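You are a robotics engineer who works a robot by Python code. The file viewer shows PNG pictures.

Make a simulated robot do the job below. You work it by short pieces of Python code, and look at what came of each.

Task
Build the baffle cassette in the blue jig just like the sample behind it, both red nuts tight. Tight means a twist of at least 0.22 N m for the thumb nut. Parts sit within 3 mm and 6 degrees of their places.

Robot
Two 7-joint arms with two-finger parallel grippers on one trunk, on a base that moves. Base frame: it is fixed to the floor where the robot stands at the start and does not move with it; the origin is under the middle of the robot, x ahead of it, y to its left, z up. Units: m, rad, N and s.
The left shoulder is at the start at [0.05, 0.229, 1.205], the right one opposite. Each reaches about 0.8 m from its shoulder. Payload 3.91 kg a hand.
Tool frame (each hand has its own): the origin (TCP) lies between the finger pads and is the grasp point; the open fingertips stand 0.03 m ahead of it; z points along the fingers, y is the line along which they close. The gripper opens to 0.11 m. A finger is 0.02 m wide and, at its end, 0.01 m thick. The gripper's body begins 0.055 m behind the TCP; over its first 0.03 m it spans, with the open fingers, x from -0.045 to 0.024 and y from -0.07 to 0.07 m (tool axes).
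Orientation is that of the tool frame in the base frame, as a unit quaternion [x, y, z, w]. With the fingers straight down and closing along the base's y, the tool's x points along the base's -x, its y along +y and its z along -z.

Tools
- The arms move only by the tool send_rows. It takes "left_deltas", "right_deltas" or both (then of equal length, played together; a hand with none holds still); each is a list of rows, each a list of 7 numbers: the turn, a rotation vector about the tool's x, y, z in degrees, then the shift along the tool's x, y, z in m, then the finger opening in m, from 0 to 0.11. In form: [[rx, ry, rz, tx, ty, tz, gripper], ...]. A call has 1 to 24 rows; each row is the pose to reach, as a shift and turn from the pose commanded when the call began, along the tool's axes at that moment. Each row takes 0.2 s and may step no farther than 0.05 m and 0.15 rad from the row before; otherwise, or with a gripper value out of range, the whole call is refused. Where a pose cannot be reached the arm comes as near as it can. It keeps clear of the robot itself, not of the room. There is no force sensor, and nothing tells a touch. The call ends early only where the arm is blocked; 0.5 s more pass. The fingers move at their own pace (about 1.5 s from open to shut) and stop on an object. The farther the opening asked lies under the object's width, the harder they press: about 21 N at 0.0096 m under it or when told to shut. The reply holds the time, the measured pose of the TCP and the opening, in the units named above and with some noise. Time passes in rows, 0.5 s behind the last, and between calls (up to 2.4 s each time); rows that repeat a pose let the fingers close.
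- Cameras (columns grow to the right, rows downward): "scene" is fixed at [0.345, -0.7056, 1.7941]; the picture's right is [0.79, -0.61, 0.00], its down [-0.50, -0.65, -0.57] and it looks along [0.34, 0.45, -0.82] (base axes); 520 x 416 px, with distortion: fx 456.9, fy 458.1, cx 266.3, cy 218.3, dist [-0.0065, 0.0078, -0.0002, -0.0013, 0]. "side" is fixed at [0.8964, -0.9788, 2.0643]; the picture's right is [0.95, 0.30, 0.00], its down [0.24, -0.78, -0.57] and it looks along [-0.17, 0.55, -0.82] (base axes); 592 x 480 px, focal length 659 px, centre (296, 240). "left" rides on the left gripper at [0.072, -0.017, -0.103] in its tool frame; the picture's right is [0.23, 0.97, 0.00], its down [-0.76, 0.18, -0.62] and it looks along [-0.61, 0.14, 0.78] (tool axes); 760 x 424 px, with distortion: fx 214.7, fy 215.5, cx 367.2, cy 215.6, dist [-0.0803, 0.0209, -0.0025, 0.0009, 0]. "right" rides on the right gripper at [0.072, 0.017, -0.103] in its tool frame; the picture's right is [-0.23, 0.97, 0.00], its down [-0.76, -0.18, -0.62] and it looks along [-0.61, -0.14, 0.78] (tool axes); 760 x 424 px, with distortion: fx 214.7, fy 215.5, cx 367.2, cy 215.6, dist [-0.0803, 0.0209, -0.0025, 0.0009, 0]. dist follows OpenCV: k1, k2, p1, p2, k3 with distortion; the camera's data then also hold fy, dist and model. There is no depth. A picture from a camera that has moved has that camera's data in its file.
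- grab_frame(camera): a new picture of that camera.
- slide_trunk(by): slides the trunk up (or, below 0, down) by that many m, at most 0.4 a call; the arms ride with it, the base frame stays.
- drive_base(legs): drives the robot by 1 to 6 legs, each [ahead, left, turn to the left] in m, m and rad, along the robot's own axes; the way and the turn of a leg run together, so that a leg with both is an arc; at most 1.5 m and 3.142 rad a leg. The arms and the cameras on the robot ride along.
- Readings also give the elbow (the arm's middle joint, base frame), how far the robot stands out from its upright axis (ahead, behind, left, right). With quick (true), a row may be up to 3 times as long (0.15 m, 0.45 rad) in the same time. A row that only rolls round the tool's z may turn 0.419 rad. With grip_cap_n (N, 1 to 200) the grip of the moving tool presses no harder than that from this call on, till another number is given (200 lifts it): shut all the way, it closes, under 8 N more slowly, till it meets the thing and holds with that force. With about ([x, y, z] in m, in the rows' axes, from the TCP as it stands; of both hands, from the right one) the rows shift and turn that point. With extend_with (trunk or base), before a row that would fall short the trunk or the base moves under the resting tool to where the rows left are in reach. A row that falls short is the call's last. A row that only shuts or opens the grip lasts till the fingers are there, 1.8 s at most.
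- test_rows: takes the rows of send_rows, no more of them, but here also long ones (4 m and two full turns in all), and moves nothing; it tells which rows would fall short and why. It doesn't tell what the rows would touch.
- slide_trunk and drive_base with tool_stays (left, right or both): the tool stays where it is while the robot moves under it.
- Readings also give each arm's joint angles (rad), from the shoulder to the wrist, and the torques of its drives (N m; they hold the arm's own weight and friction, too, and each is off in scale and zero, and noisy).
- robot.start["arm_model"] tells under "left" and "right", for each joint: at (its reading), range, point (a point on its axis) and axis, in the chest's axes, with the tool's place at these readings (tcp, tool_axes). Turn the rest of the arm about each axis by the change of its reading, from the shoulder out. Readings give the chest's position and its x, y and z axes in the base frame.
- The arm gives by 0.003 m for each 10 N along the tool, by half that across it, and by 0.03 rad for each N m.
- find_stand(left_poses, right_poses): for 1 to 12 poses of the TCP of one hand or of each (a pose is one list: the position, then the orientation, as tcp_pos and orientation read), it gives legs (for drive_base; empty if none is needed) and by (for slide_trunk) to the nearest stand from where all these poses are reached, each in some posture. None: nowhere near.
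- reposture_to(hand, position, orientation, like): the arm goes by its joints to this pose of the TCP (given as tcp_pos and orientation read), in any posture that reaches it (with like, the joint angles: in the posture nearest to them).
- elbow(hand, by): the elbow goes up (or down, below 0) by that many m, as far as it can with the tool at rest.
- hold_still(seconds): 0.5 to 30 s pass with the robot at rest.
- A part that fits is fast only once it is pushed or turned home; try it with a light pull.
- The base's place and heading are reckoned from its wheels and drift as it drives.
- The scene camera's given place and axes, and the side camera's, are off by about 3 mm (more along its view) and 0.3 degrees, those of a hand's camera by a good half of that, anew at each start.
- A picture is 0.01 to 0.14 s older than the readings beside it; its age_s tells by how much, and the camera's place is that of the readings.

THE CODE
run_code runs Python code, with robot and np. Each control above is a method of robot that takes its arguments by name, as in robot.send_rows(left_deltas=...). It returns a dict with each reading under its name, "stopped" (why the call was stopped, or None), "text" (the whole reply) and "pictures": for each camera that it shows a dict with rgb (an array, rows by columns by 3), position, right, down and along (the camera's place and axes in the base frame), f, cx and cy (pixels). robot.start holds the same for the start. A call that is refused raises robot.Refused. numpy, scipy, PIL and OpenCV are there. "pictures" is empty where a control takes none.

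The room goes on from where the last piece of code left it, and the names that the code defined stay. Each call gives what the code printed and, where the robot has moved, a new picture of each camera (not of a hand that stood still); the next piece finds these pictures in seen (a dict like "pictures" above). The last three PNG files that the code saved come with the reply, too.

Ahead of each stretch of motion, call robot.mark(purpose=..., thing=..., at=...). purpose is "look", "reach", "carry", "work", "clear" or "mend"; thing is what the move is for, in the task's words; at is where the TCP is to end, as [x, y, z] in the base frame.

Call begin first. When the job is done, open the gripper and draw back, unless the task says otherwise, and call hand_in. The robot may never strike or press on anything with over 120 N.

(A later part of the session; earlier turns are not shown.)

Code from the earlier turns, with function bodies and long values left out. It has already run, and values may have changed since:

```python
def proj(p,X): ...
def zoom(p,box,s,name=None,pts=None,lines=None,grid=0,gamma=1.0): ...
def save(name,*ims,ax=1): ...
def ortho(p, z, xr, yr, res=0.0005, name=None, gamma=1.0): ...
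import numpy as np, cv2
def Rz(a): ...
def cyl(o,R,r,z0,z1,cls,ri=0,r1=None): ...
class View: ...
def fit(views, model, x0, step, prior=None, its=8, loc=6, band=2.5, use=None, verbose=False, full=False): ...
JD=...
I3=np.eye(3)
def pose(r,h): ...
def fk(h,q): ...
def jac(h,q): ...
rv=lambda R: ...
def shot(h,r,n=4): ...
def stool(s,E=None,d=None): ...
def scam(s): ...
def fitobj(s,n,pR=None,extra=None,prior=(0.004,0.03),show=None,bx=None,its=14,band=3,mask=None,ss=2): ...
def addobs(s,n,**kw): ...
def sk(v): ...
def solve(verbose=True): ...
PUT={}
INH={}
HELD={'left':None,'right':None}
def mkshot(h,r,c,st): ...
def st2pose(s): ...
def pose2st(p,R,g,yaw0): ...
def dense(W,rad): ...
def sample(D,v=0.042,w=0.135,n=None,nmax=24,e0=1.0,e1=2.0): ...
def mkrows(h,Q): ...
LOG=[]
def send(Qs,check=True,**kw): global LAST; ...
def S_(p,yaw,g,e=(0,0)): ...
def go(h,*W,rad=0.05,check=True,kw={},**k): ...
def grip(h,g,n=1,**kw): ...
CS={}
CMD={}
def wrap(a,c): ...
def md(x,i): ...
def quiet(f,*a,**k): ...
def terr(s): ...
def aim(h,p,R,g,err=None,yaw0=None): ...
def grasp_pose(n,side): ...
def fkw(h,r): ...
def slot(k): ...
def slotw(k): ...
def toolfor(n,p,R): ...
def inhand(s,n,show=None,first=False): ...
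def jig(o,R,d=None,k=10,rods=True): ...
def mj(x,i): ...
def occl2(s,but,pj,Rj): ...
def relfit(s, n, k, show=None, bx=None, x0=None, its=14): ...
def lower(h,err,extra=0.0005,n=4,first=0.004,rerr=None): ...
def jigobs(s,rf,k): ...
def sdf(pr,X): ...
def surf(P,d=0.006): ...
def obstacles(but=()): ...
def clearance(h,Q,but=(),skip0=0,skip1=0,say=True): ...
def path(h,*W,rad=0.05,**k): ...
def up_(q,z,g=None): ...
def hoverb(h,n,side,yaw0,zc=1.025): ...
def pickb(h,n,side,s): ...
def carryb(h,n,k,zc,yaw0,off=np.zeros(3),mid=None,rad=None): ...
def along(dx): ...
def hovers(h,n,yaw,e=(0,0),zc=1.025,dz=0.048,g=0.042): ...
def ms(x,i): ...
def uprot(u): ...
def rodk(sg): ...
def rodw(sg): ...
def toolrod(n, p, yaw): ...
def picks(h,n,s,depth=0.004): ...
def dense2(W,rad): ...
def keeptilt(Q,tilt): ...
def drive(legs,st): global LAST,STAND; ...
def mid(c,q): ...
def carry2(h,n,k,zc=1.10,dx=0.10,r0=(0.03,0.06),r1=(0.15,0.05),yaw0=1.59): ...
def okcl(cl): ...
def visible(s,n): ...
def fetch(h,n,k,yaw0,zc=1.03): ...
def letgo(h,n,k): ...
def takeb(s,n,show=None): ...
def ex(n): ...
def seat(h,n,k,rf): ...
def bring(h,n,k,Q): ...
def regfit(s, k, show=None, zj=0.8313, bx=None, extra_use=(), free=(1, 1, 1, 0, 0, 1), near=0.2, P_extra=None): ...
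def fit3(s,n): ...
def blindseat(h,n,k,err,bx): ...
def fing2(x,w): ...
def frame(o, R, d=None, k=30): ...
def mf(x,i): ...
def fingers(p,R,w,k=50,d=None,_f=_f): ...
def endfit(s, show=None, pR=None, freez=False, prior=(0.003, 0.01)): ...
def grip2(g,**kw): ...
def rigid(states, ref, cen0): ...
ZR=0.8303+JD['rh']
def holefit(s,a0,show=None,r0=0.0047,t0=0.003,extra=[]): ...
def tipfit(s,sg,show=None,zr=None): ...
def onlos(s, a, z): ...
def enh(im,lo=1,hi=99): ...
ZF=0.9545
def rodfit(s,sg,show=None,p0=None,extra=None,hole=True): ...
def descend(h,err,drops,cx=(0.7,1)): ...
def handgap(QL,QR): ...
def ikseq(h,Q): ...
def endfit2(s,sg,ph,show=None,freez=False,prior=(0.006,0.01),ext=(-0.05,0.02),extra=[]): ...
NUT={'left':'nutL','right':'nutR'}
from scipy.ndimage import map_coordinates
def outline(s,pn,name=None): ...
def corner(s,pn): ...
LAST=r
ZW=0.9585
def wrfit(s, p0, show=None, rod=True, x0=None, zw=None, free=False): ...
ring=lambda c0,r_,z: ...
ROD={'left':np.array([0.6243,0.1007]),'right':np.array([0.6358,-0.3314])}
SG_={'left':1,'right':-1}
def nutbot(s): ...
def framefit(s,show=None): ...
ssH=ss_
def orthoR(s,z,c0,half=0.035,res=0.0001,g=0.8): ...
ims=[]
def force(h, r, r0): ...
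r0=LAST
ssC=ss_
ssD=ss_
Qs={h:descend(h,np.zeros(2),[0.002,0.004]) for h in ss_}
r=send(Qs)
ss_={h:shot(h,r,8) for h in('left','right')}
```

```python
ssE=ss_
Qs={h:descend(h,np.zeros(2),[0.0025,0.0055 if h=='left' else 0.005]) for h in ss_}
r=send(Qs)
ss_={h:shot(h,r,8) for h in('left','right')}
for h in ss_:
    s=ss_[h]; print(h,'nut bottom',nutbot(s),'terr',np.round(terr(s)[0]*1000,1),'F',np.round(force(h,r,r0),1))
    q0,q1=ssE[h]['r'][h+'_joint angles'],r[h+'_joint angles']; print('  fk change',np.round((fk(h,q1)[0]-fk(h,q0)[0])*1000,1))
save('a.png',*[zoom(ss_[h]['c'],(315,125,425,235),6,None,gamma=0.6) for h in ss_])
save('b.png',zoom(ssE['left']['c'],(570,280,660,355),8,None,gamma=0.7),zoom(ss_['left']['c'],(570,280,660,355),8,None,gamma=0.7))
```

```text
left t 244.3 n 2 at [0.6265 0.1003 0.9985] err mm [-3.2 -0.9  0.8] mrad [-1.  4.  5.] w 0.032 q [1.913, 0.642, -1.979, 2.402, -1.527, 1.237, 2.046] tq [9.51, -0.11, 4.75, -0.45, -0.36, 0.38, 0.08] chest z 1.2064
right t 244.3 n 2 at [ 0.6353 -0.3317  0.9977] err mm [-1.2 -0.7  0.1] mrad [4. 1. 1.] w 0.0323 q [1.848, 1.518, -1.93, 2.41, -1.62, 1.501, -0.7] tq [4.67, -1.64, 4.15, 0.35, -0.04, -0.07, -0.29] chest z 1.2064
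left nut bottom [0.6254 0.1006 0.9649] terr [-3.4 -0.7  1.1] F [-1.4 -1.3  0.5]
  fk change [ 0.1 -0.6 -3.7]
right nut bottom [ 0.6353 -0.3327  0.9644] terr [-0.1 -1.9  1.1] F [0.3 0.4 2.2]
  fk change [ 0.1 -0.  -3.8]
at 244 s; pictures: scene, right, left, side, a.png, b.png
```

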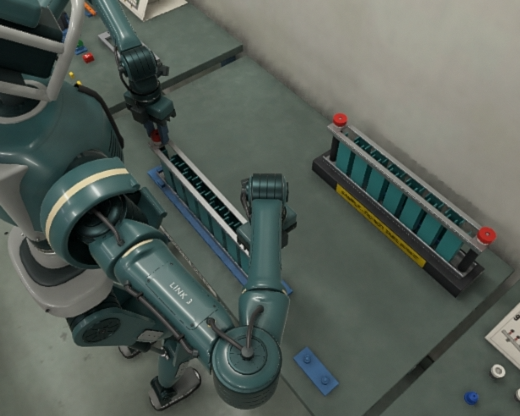

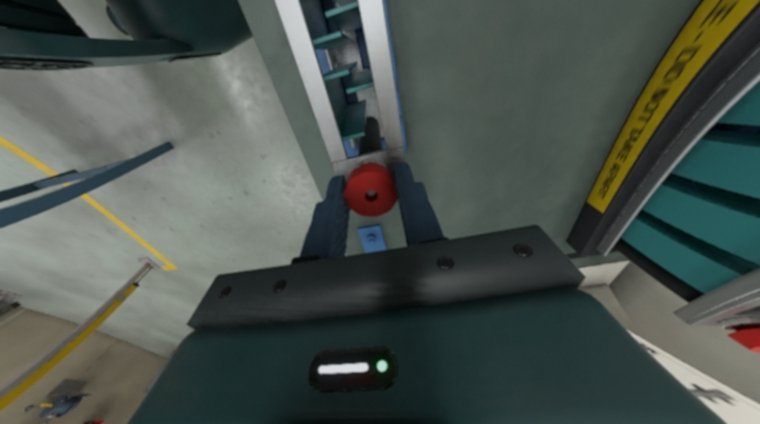

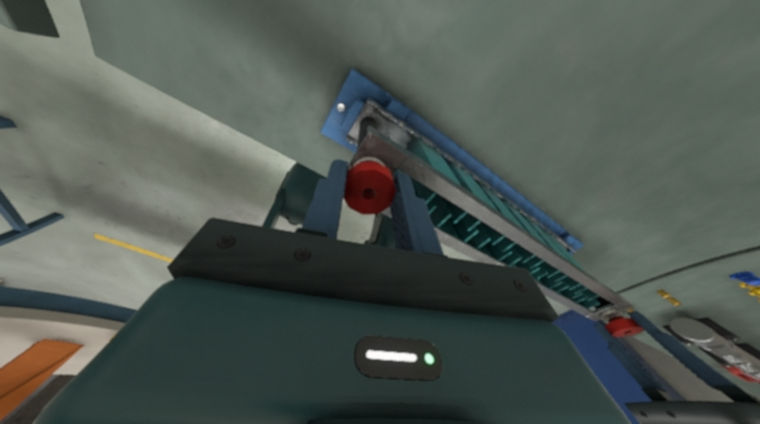

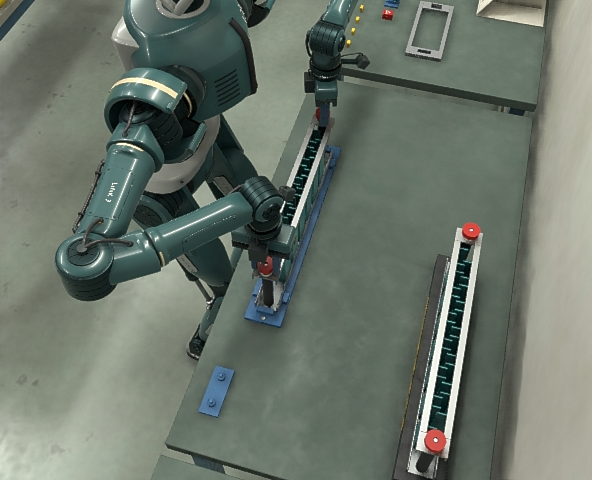

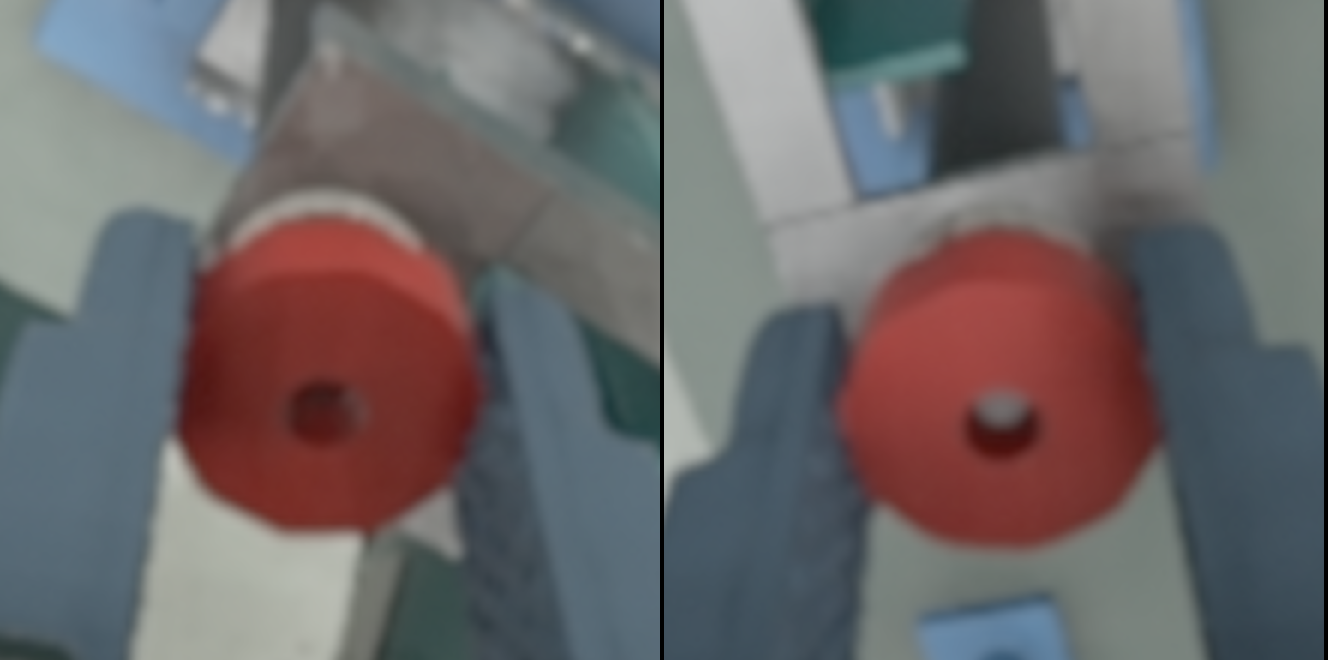

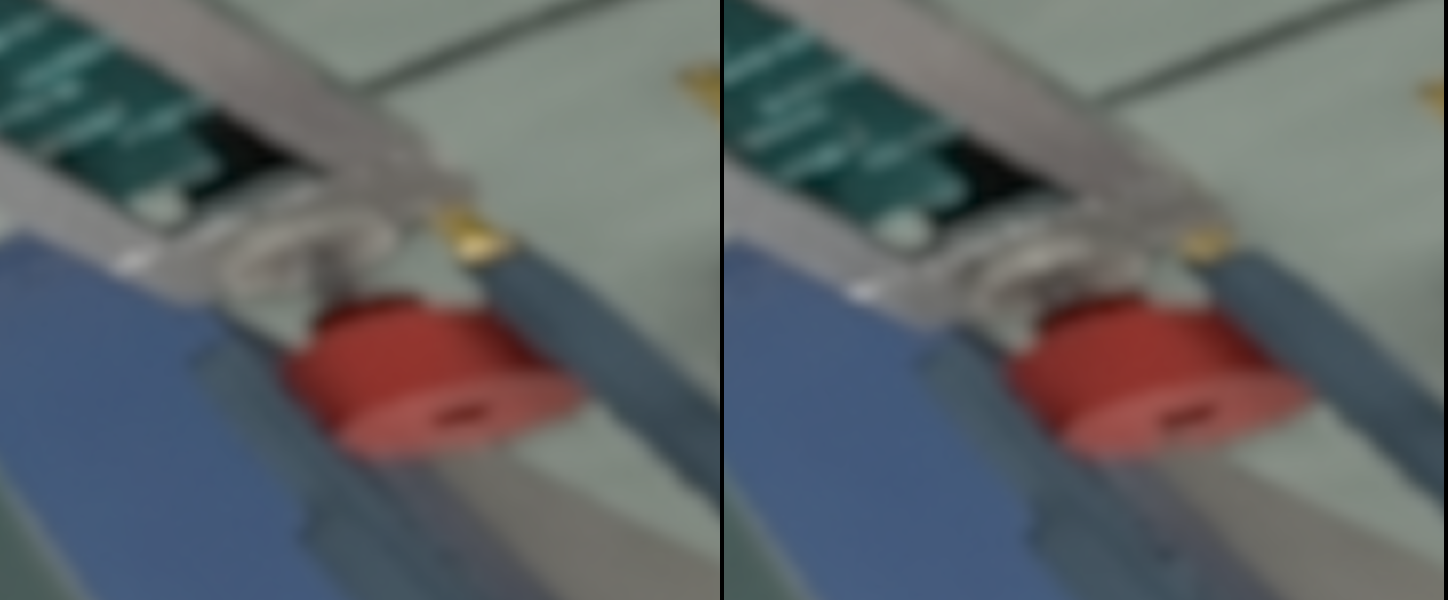

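```python
ssF=ss_
Qs={h:descend(h,np.zeros(2),[0.002,0.004]) for h in ss_}
r=send(Qs)
ss_={h:shot(h,r,8) for h in('left','right')}
for h in ss_:
    s=ss_[h]; print(h,'nut bottom',nutbot(s),'terr',np.round(terr(s)[0]*1000,1),'F',np.round(force(h,r,r0),1))
    q0,q1=ssF[h]['r'][h+'_joint angles'],r[h+'_joint angles']; print('  fk change',np.round((fk(h,q1)[0]-fk(h,q0)[0])*1000,1))
save('a.png',*[zoom(ss_[h]['c'],(315,125,425,235),6,None,gamma=0.6) for h in ss_])
save('b.png',zoom(ssF['left']['c'],(570,280,660,355),8,None,gamma=0.7),zoom(ss_['left']['c'],(570,280,660,355),8,None,gamma=0.7))
```

```text
left t 244.9 n 2 at [0.6265 0.1003 0.9985] err mm [-3.2 -0.9  4.8] mrad [-1. -4.  5.] w 0.0319 q [1.909, 0.641, -1.979, 2.4, -1.532, 1.237, 2.049] tq [6.51, -0.97, 2.25, -0.4, -0.3, -0.08, 0.04] chest z 1.2082
right t 244.9 n 2 at [ 0.6352 -0.3316  0.9976] err mm [-1.3 -0.6  4. ] mrad [ 4. -1. -1.] w 0.0323 q [1.843, 1.517, -1.93, 2.41, -1.625, 1.499, -0.698] tq [2.43, -2.55, 1.77, 0.64, -0.02, -0.25, -0.21] chest z 1.2082
left nut bottom [0.625  0.1007 0.9647] terr [-4.  -0.5  4.9] F [-1.1  1.1 13.5]
  fk change [ 0.7 -0.3 -0.9]
right nut bottom [ 0.6353 -0.3326  0.9644] terr [-0.2 -1.8  5. ] F [-0.1 -0.7 12.2]
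  fk change [ 0.  -0.1 -1.2]
at 245 s; pictures: scene, side, a.png, b.png
```

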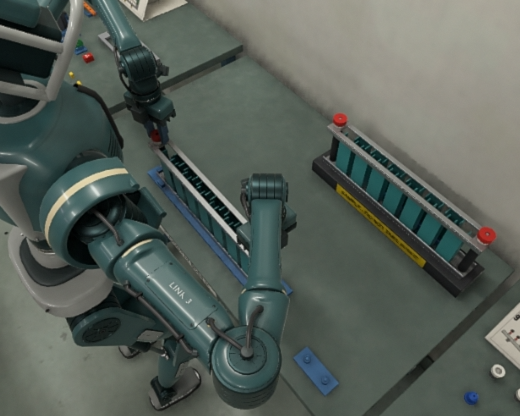

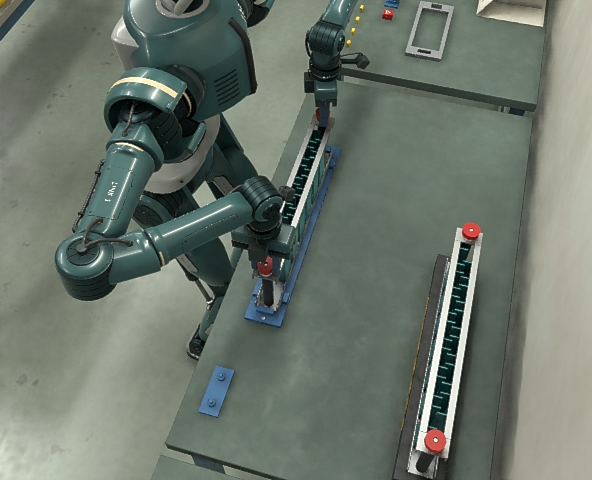

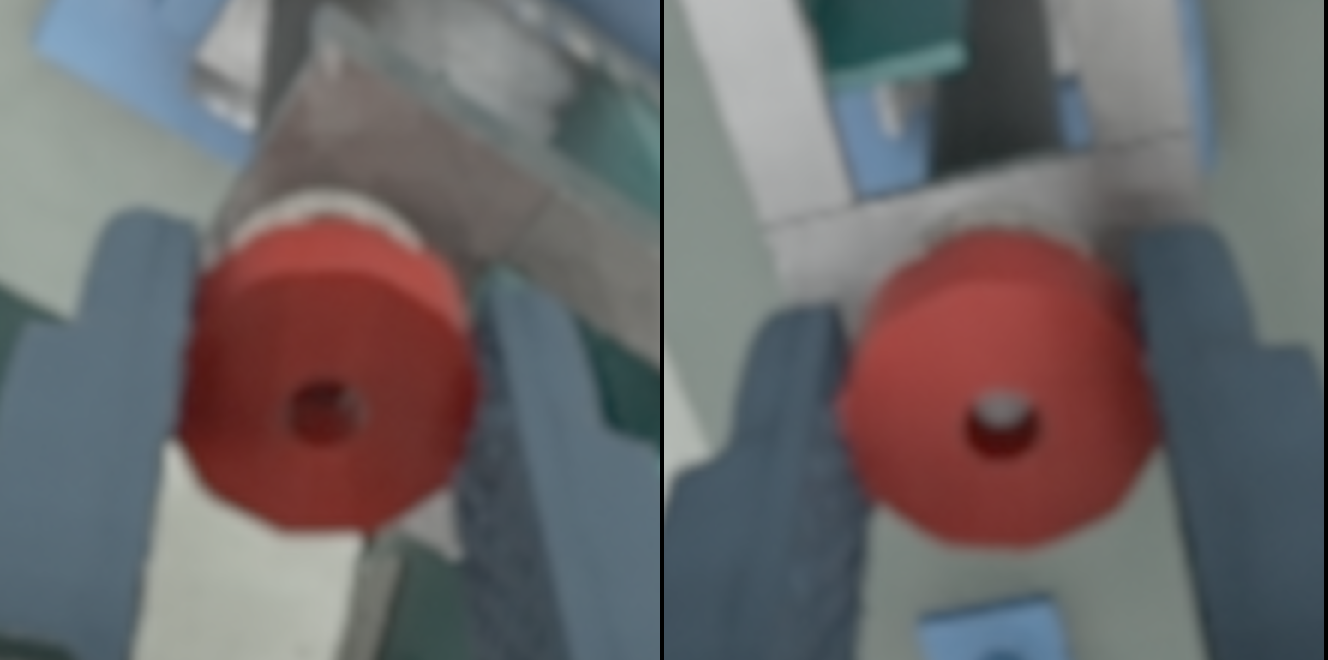

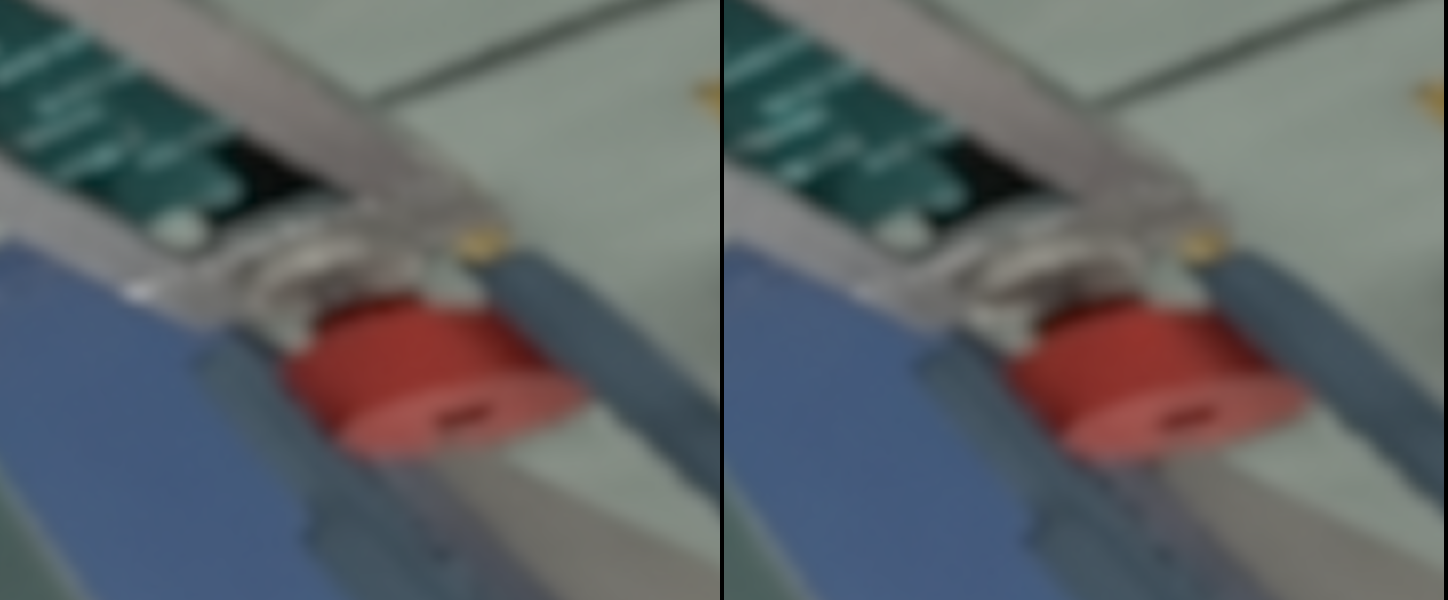

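```python
def rollrows(deg,g,dz=0.0,n=None,step=22.0,dxy=(0,0)):
    n=n or int(np.ceil(abs(deg)/step+1.0))
    t=np.linspace(0,n,n*50+1); vel=np.minimum(1,np.minimum(t/0.8,(n-t)/1.2)); u=np.cumsum(vel); u=(u/u[-1])[50::50]
    return [[0,0,float(deg*k),float(dxy[0]*k),float(dxy[1]*k),float(dz*k),g] for k in u]
for dz in(0.0,0.0006):
    try:
        t=robot.test_rows(left_deltas=rollrows(252,0.022,dz),right_deltas=rollrows(180,0.022,dz,n=len(rollrows(252,0.022)))); print(dz,t['text'])
    except robot.Refused as e_: print(dz,'refused',e_)
print(np.round(np.array(rollrows(252,0.022))[:,2],1)); print(LAST['text'])
```

```text
0.0 every row is in reach
0.0006 every row is in reach
[ 12.8  33.8  54.8  75.8  96.8 117.8 138.8 159.8 180.8 201.8 222.8 243.4 252. ]
time: 244.9
left_tcp_pos: [0.6265, 0.1003, 0.9985]
left_orientation: [0.984, 0.176, 0.002, 0.001]
left_gripper_width: 0.0319
left_joint angles: [1.909, 0.641, -1.979, 2.4, -1.532, 1.237, 2.049]
left_joint torques: [6.51, -0.97, 2.25, -0.4, -0.3, -0.08, 0.04]
left_elbow: [0.6398, 0.3817, 1.2862]
right_tcp_pos: [0.6352, -0.3316, 0.9976]
right_orientation: [0.699, 0.715, 0.002, -0.001]
right_gripper_width: 0.0323
right_joint angles: [1.843, 1.517, -1.93, 2.41, -1.625, 1.499, -0.698]
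right_joint torques: [2.43, -2.55, 1.77, 0.64, -0.02, -0.25, -0.21]
right_elbow: [0.4318, -0.5539, 1.2104]
left joints allow a turn about the tool's z of: [5.061, -0.873]
right joints allow a turn about the tool's z of: [3.665, -2.269]
trunk travel left (down, up): [-0.427, 0.076]
robot x, y, heading: [0.3455, -0.0159, 0.002]
stands out: [0.37, 0.295, 0.468, 0.6]
chest position: [0.3447, -0.0168, 1.2082]
chest axes: [[1.0, 0.0034, 0.0011], [-0.0034, 1.0, -0.0004], [-0.0011, 0.0004, 1.0]]
at 245 s; pictures: scene, side
```

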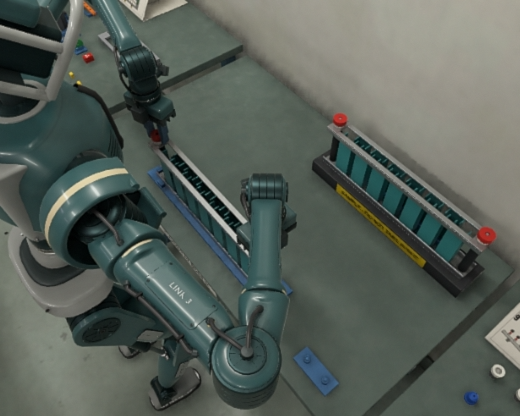

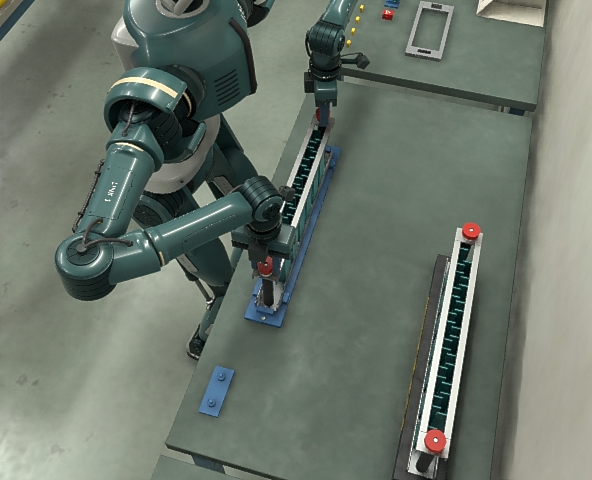

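```python
def roll(spec,n=None,step=22.0,**kw):
    # spec: hand -> (degrees clockwise from above, opening, sink in m)
    global LAST
    n=n or max(len(rollrows(v_[0],0,step=step)) for v_ in spec.values())
    rows={h+'_deltas':rollrows(v_[0],v_[1],v_[2],n=n,dxy=v_[3] if len(v_)>3 else (0,0)) for h,v_ in spec.items()}
    t=robot.test_rows(**rows)
    if 'every row is in reach' not in t['text']: raise RuntimeError(t['text'])
    r=robot.send_rows(**rows,**kw); LAST=r
    for h,v_ in spec.items():
        p0,R0=CMD[h]; row=rows[h+'_deltas'][-1]; CS[h]=CS[h].copy(); CS[h][:3]=p0+R0@row[3:6]; CS[h][3]-=np.radians(v_[0]); CS[h][6]=v_[1]; CMD[h]=st2pose(CS[h]); p,R=pose(r,h)
        LOG.append((h,CS[h].copy(),{k:v for k,v in r.items() if k!='pictures'}))
        print(h,'t',r['time'],'n',n,'at',p,'err mm',np.round((p-CMD[h][0])*1000,1),'mrad',np.round(rv(R@CMD[h][1].T)*1000),'w',r[h+'_gripper_width'],'q',r[h+'_joint angles'],'tq',r[h+'_joint torques'],'F',np.round(force(h,r,r0),1))
    if r['stopped']: print(r['text']); raise RuntimeError('stopped: '+str(r['stopped']))
    return r
robot.mark(purpose='work',thing='both red nuts',at=[0.635,-0.332,0.992])
ssG=ss_
r=roll({'left':(280,0.022,0.0),'right':(200,0.022,0.0)},step=20)
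ss_={h:shot(h,r,6) for h in('left','right')}
for h in ss_:
    s=ss_[h]; print(h,'nut bottom',nutbot(s),'terr',np.round(terr(s)[0]*1000,1))
save('a.png',*[zoom(ss_[h]['c'],(315,125,425,235),6,None,gamma=0.6) for h in ss_])
```

```text
left t 248.4 n 15 at [0.6252 0.0988 0.9974] err mm [-4.5 -2.4  3.7] mrad [ 0. -3.  8.] w 0.0309 q [1.871, 0.649, -1.951, 2.402, -1.55, 1.265, -2.831] tq [9.02, 0.36, 3.91, -1.07, -0.41, 0.23, -0.05] F [-2.1 -0.6  4.2]
right t 248.4 n 15 at [ 0.6364 -0.3325  0.9964] err mm [-0.1 -1.5  2.8] mrad [-4. -1.  5.] w 0.0308 q [1.847, 1.513, -1.944, 2.41, -1.635, 1.497, 2.793] tq [4.45, -2.09, 3.49, 1.0, 0.16, -0.53, -0.21] F [-0.2 -2.3  4.7]
left nut bottom [0.6245 0.0991 0.9635] terr [-5.  -2.   3.7]
right nut bottom [ 0.6361 -0.3318  0.9629] terr [-0.6 -1.1  3.6]
at 248 s; pictures: scene, right, left, side, a.png
```

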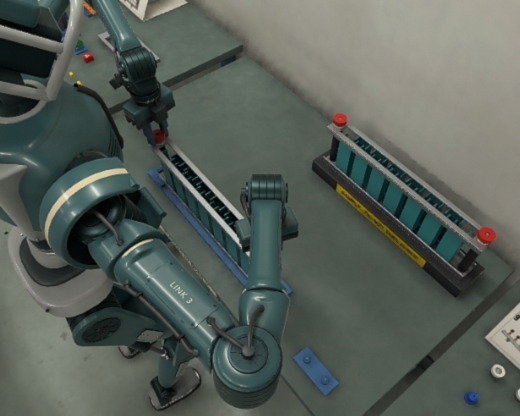

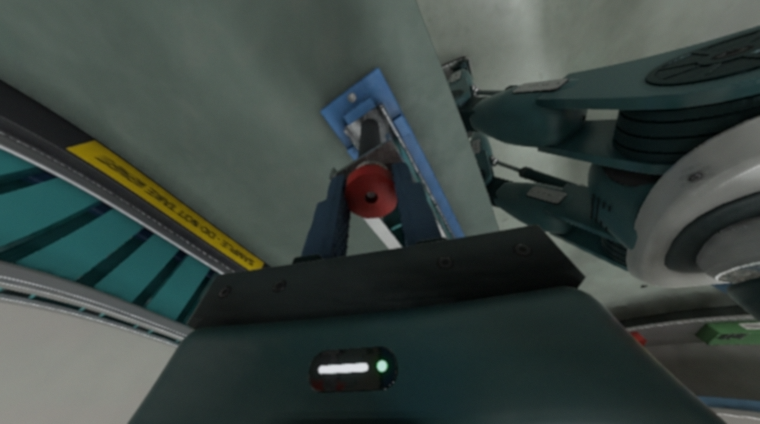

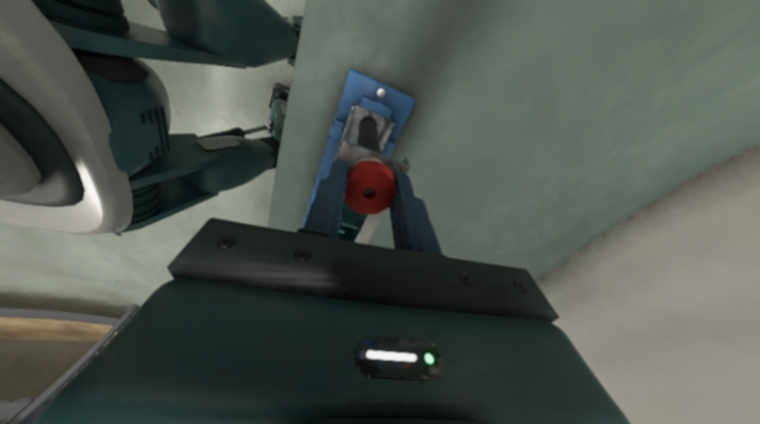

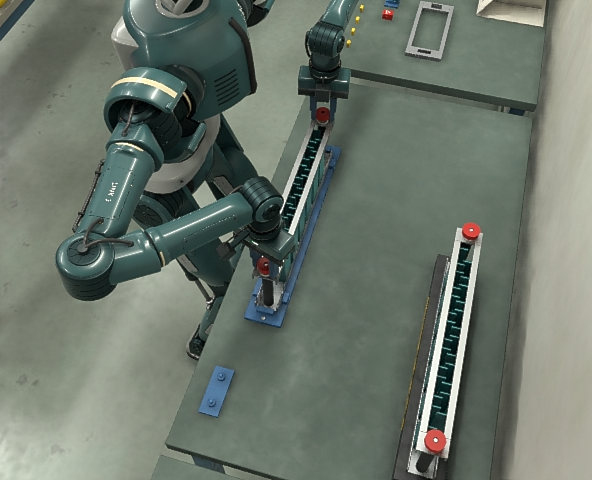

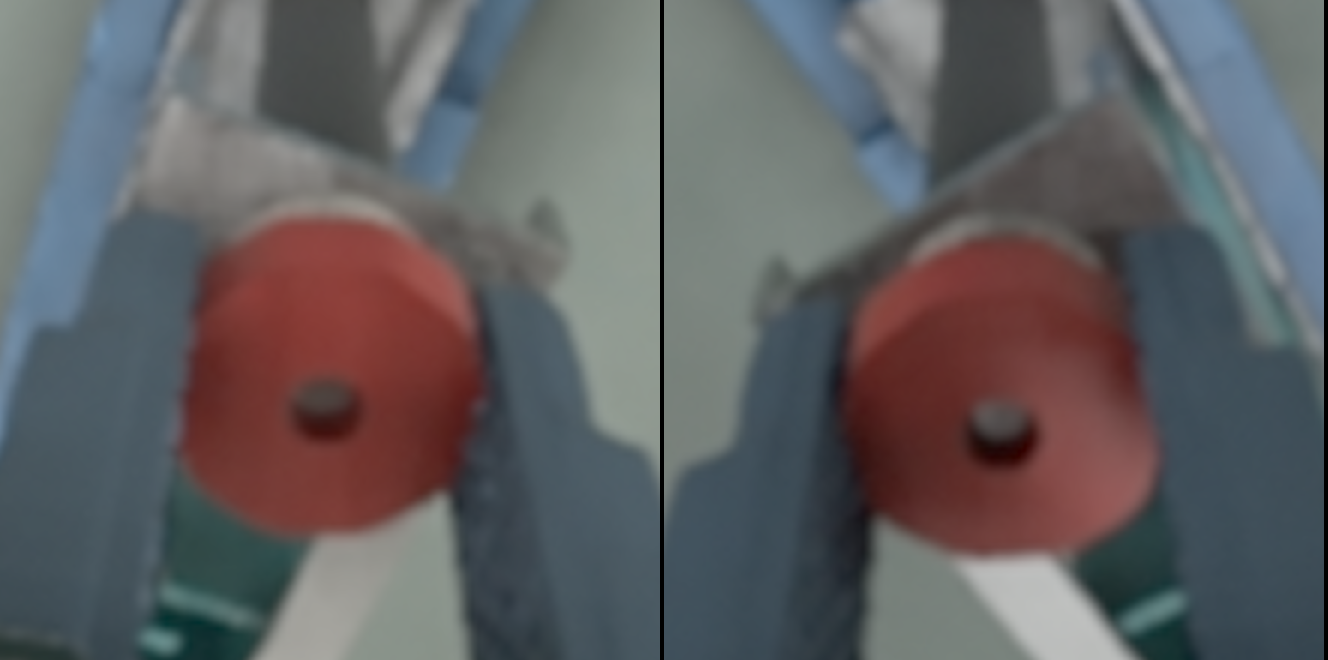

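```python
def nutlook(s,show=None):
    h=s['h']; n=NUT[h]; p,R=stool(s); ai,bi=INH[n]
    o_=fitobj(s,n,pR=(p+R@ai,R@bi),show=show,prior=(0.002,0.02),its=12) if False else None
    pn=p+R@ai; cam=scam(s); yaw=np.arctan2(R[1,0],R[0,0])
    # rectified view in the tool's axes (tool x up)
    g=np.arange(0.024,-0.024,-0.0001); X=pn+np.stack(np.meshgrid(g,-g,indexing='ij'),-1)@np.array([R[:,0],R[:,1]])
    u=proj(cam,X).astype(np.float32); im=cv2.remap(cam['f32'],u[...,0],u[...,1],cv2.INTER_CUBIC)
    im=np.ascontiguousarray((255*(np.clip(im,0,255)/255)**0.6).astype(np.uint8))
    P=np.array([[240+179*np.sin(t),240-179*np.cos(t)] for t in np.radians(np.arange(0,361,36))])
    for q_ in P: cv2.circle(im,tuple(int(v_) for v_ in q_),2,(255,255,0),-1)
    cv2.circle(im,(240,240),42,(255,255,0),1)
    return im
save('a.png',np.concatenate([nutlook(ssG['left']),nutlook(ss_['left'])],1),np.concatenate([nutlook(ssG['right']),nutlook(ss_['right'])],1),ax=0)
```

```text
at 248 s; pictures: a.png
```

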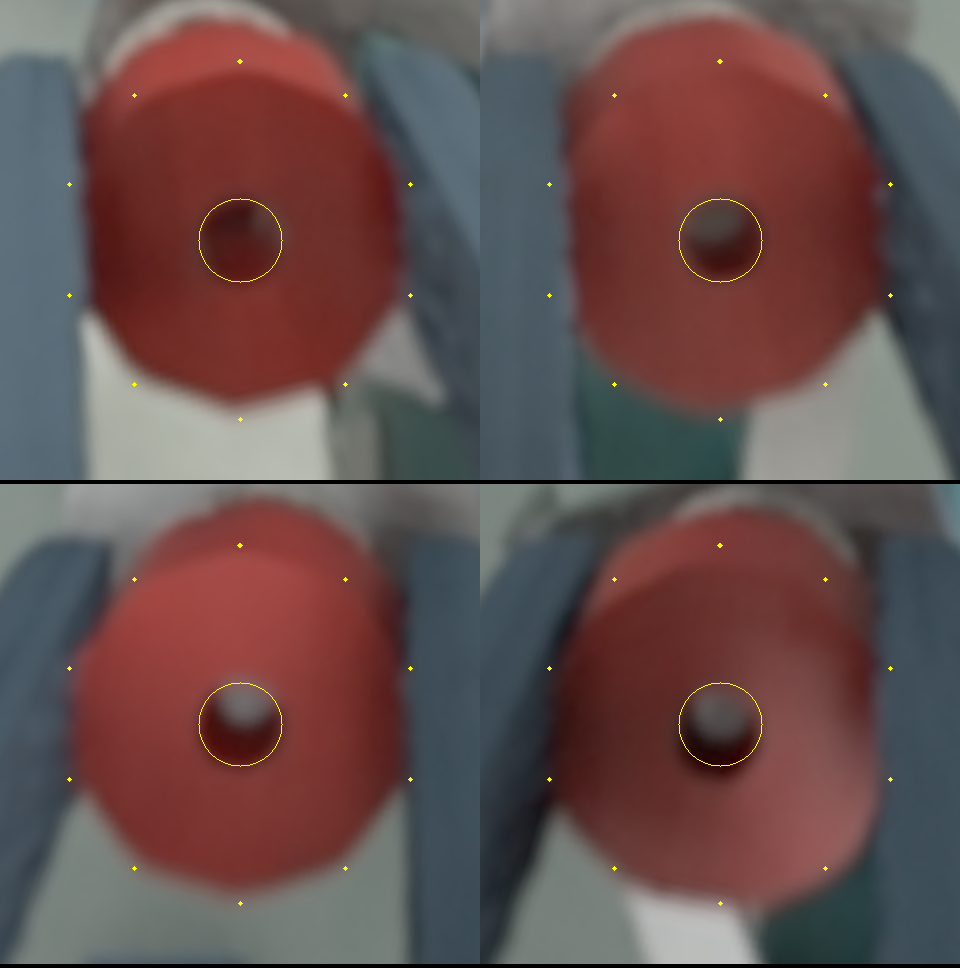

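```python
def roll(spec,n=None,step=22.5,pre=True,**kw):
    # spec: hand -> (degrees clockwise from above, opening, sink in m[, shift in base x,y]); first a row that only works the grip
    global LAST
    n=n or max(len(rollrows(v_[0],0,step=step)) for v_ in spec.values()); rows={}
    for h,v_ in spec.items():
        d_=CMD[h][1].T@np.r_[v_[3] if len(v_)>3 else (0,0),0]
        rows[h+'_deltas']=([[0,0,0,0,0,0,v_[1]]] if pre else [])+rollrows(v_[0],v_[1],v_[2],n=n,dxy=d_[:2])
    t=robot.test_rows(**rows)
    if 'every row is in reach' not in t['text']: raise RuntimeError(t['text'])
    r=robot.send_rows(**rows,**kw); LAST=r
    for h,v_ in spec.items():
        p0,R0=CMD[h]; row=rows[h+'_deltas'][-1]; CS[h]=CS[h].copy(); CS[h][:3]=p0+R0@row[3:6]; CS[h][3]-=np.radians(v_[0]); CS[h][6]=v_[1]; CMD[h]=st2pose(CS[h]); p,R=pose(r,h)
        LOG.append((h,CS[h].copy(),{k:v for k,v in r.items() if k!='pictures'}))
        print(h,'t',r['time'],'n',n,'at',p,'err mm',np.round((p-CMD[h][0])*1000,1),'mrad',np.round(rv(R@CMD[h][1].T)*1000),'w',r[h+'_gripper_width'],'q',r[h+'_joint angles'],'tq',r[h+'_joint torques'],'F',np.round(force(h,r,r0),1))
    if r['stopped']: print(r['text']); raise RuntimeError('stopped: '+str(r['stopped']))
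    return r
ssS1=ss_
r=roll({'left':(-324,0.048,0.0),'right':(-324,0.048,0.0)})
ss_={h:shot(h,r,6) for h in('left','right')}; HELD['left']=HELD['right']=None
for h in ss_: ss_[h]['held']=None
PUT['nutL']=(np.array([0,JD['rod'],0.15]),I3); PUT['nutR']=(np.array([0,-JD['rod'],0.15]),I3)
def nutfit(s,show=None,z0=0.980):
    # the nut on its rod: x,y,z from its outline and bore
    h=s['h']; cam=scam(s); p,R=stool(s); b0=np.r_[ROD[h],z0]; oc=fingers(p,R,s['w']-0.001,k=-1)
    def mod(x,i):
        a=b0+x[:3]; return [cyl(a,I3,0.01735,-0.011,0,[1,2,3],0.0041),cyl(a,I3,0.0031,-0.02,-0.0001,[-1]*3)][:1]+oc
    u=proj(cam,b0+np.array([[a,b,z] for a in(-.018,.018) for b in(-.018,.018) for z in(-.011,0)])); v=View(cam,(*(u.min(0)-3),*(u.max(0)+3)),3,0.9)
    x,_,_=fit([v],mod,np.zeros(3),[.0004,.0004,.0006],[.004]*3,its=8,loc=0,band=5,lum=0.15)
    x,sd_,rms=fit([v],mod,np.zeros(3),[.0002,.0002,.0004],[.004]*3,its=12,loc=8,band=3,lum=0.4,xs=x)
    if show is not None: show.append(v)
    return b0+x,rms
sh=[]
for h in ss_:
    s=ss_[h]; pn,rms=nutfit(s,sh); p,R=stool(s); ca,amp=corner(s,pn); yaw=np.arctan2(R[1,0],R[0,0])
    print(h,'tcp',p,'nut',pn,'in tool',np.round((pn-p)@R*1000,1),rms,'corner - tool x (deg)',np.round(np.degrees((ca-yaw+np.pi/10)%(np.pi/5)-np.pi/10),1),round(amp,2))
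save('a.png',*[zoom(ss_[h]['c'],(315,135,425,245),6,None,gamma=0.6) for h in ss_]); save('b.png',*[v_.show(5) for v_ in sh],ax=0)
```

```text
left t 252.4 n 16 at [0.6269 0.1    0.9951] err mm [-2.8 -1.2  1.4] mrad [-1. -3.  7.] w 0.0479 q [1.909, 0.637, -1.991, 2.402, -1.543, 1.229, 2.82] tq [9.09, -0.38, 4.79, -0.08, -0.16, 0.05, 0.06] F [-0.1  0.2  1.2]
right t 252.4 n 16 at [ 0.635  -0.3317  0.9951] err mm [-1.5 -0.7  1.5] mrad [0. 0. 5.] w 0.0478 q [1.765, 1.515, -1.862, 2.41, -1.635, 1.497, -2.864] tq [5.86, -1.73, 4.56, 0.61, 0.08, 0.03, -0.25] F [ 1.1  0.4 -1.7]
left tcp [0.6252 0.1011 0.9952] nut [0.6241 0.1002 0.9808] in tool [-1.3 -0.6 14.4] [3.18] corner - tool x (deg) -9.0 0.25
right tcp [ 0.6354 -0.3313  0.9957] nut [ 0.6366 -0.3321  0.9814] in tool [-0.5 -1.4 14.3] [3.09] corner - tool x (deg) 9.5 0.16
at 252 s; pictures: scene, right, left, side, a.png, b.png
```

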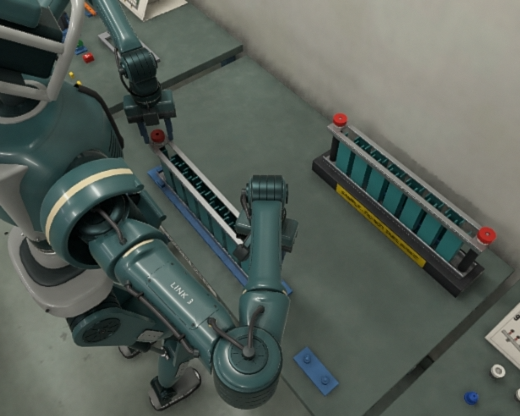

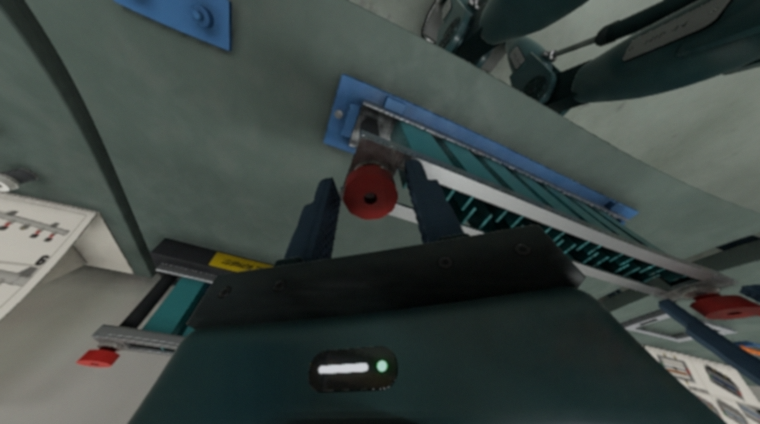

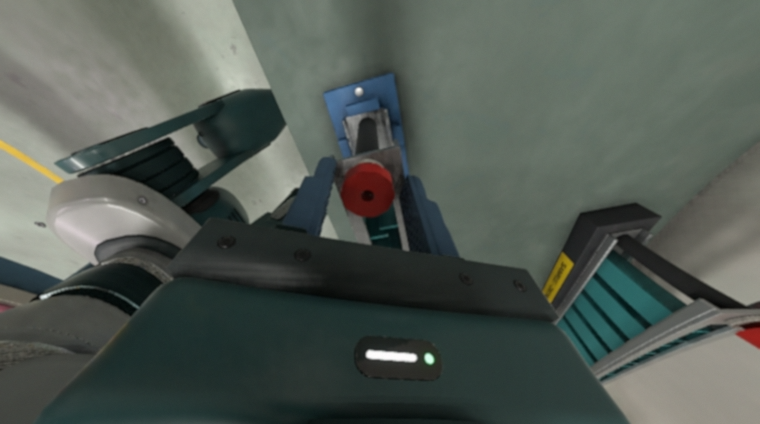

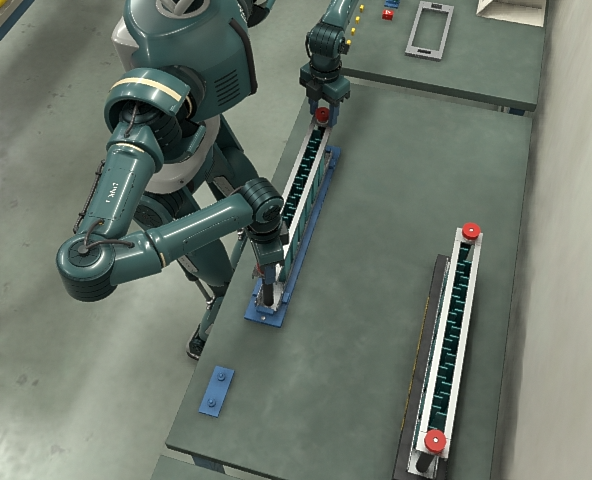

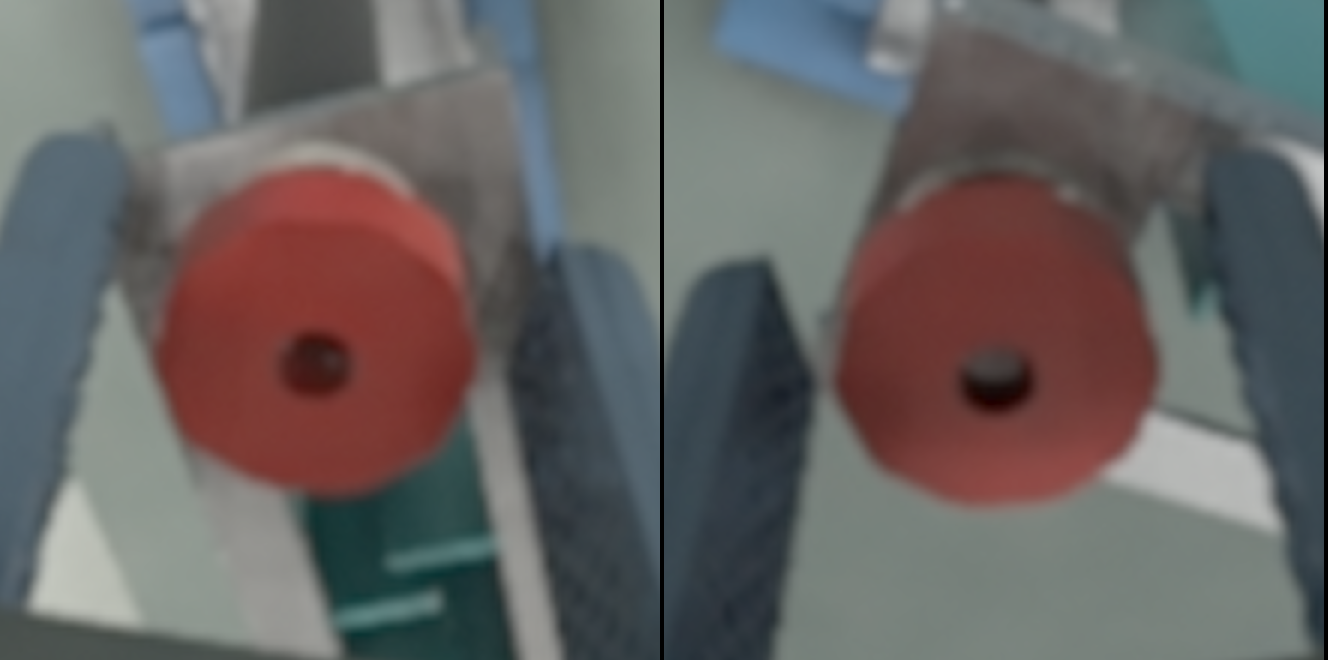

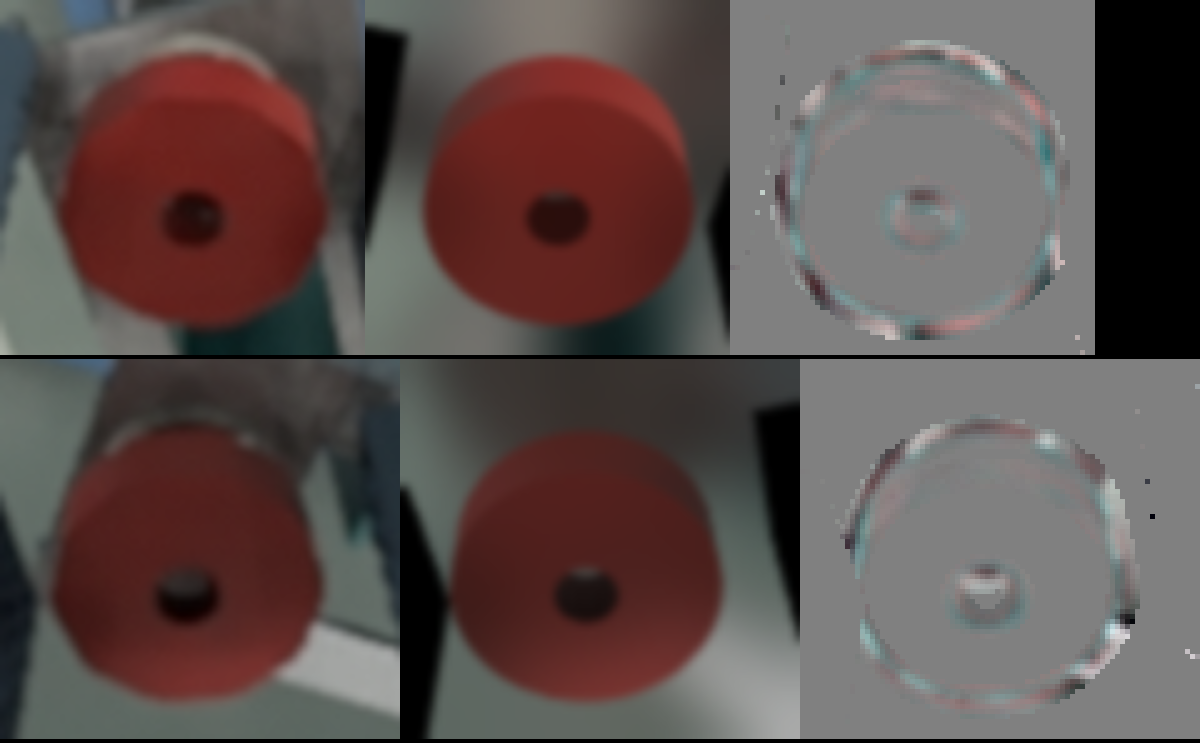

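```python
ssB1=ss_
r=roll({'left':(324,0.022,0.0015,(-0.0009,-0.0008)),'right':(324,0.022,0.0015,(0.0005,-0.0004))},grip_cap_n=11)
ss_={h:shot(h,r,6) for h in('left','right')}
def report(ss_,z0=0.979):
    sh=[]; out={}
    for h in ss_:
        s=ss_[h]; pn,rms=nutfit(s,sh,z0); p,R=stool(s); ca,amp=corner(s,pn); yaw=np.arctan2(R[1,0],R[0,0]); out[h]=pn
        print(h,'tcp',p,'nut',pn,'in tool',np.round((pn-p)@R*1000,1),rms,'corner - tool x (deg)',np.round(np.degrees((ca-yaw+np.pi/10)%(np.pi/5)-np.pi/10),1),round(amp,2))
    save('a.png',*[zoom(ss_[h]['c'],(315,135,425,245),6,None,gamma=0.6) for h in ss_]); return out
report(ss_)
```

```text
left t 257.3 n 16 at [0.6251 0.1005 0.9942] err mm [-3.7  0.1  2. ] mrad [3. 0. 2.] w 0.031 q [1.876, 0.646, -1.957, 2.402, -1.548, 1.262, -2.833] tq [9.2, 0.03, 4.65, -0.74, -0.54, -0.26, 0.02] F [-2.   2.   3.5]
right t 257.3 n 16 at [ 0.636  -0.3315  0.9925] err mm [-1.  -0.1  0.4] mrad [-4. -1.  2.] w 0.0314 q [1.883, 1.511, -1.984, 2.41, -1.637, 1.491, 2.798] tq [5.22, -2.24, 4.88, 0.83, -0.02, -0.05, -0.17] F [ 0.6  0.2 -1.1]
left tcp [0.6236 0.1002 0.994 ] nut [0.6239 0.0998 0.98  ] in tool [-0.5  0.3 14. ] [2.84] corner - tool x (deg) 2.9 0.21
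right tcp [ 0.6348 -0.3303  0.9935] nut [ 0.6353 -0.3304  0.98  ] in tool [-0.1 -0.5 13.5] [3.91] corner - tool x (deg) -17.6 0.07
at 257 s; pictures: scene, right, left, side, a.png
```

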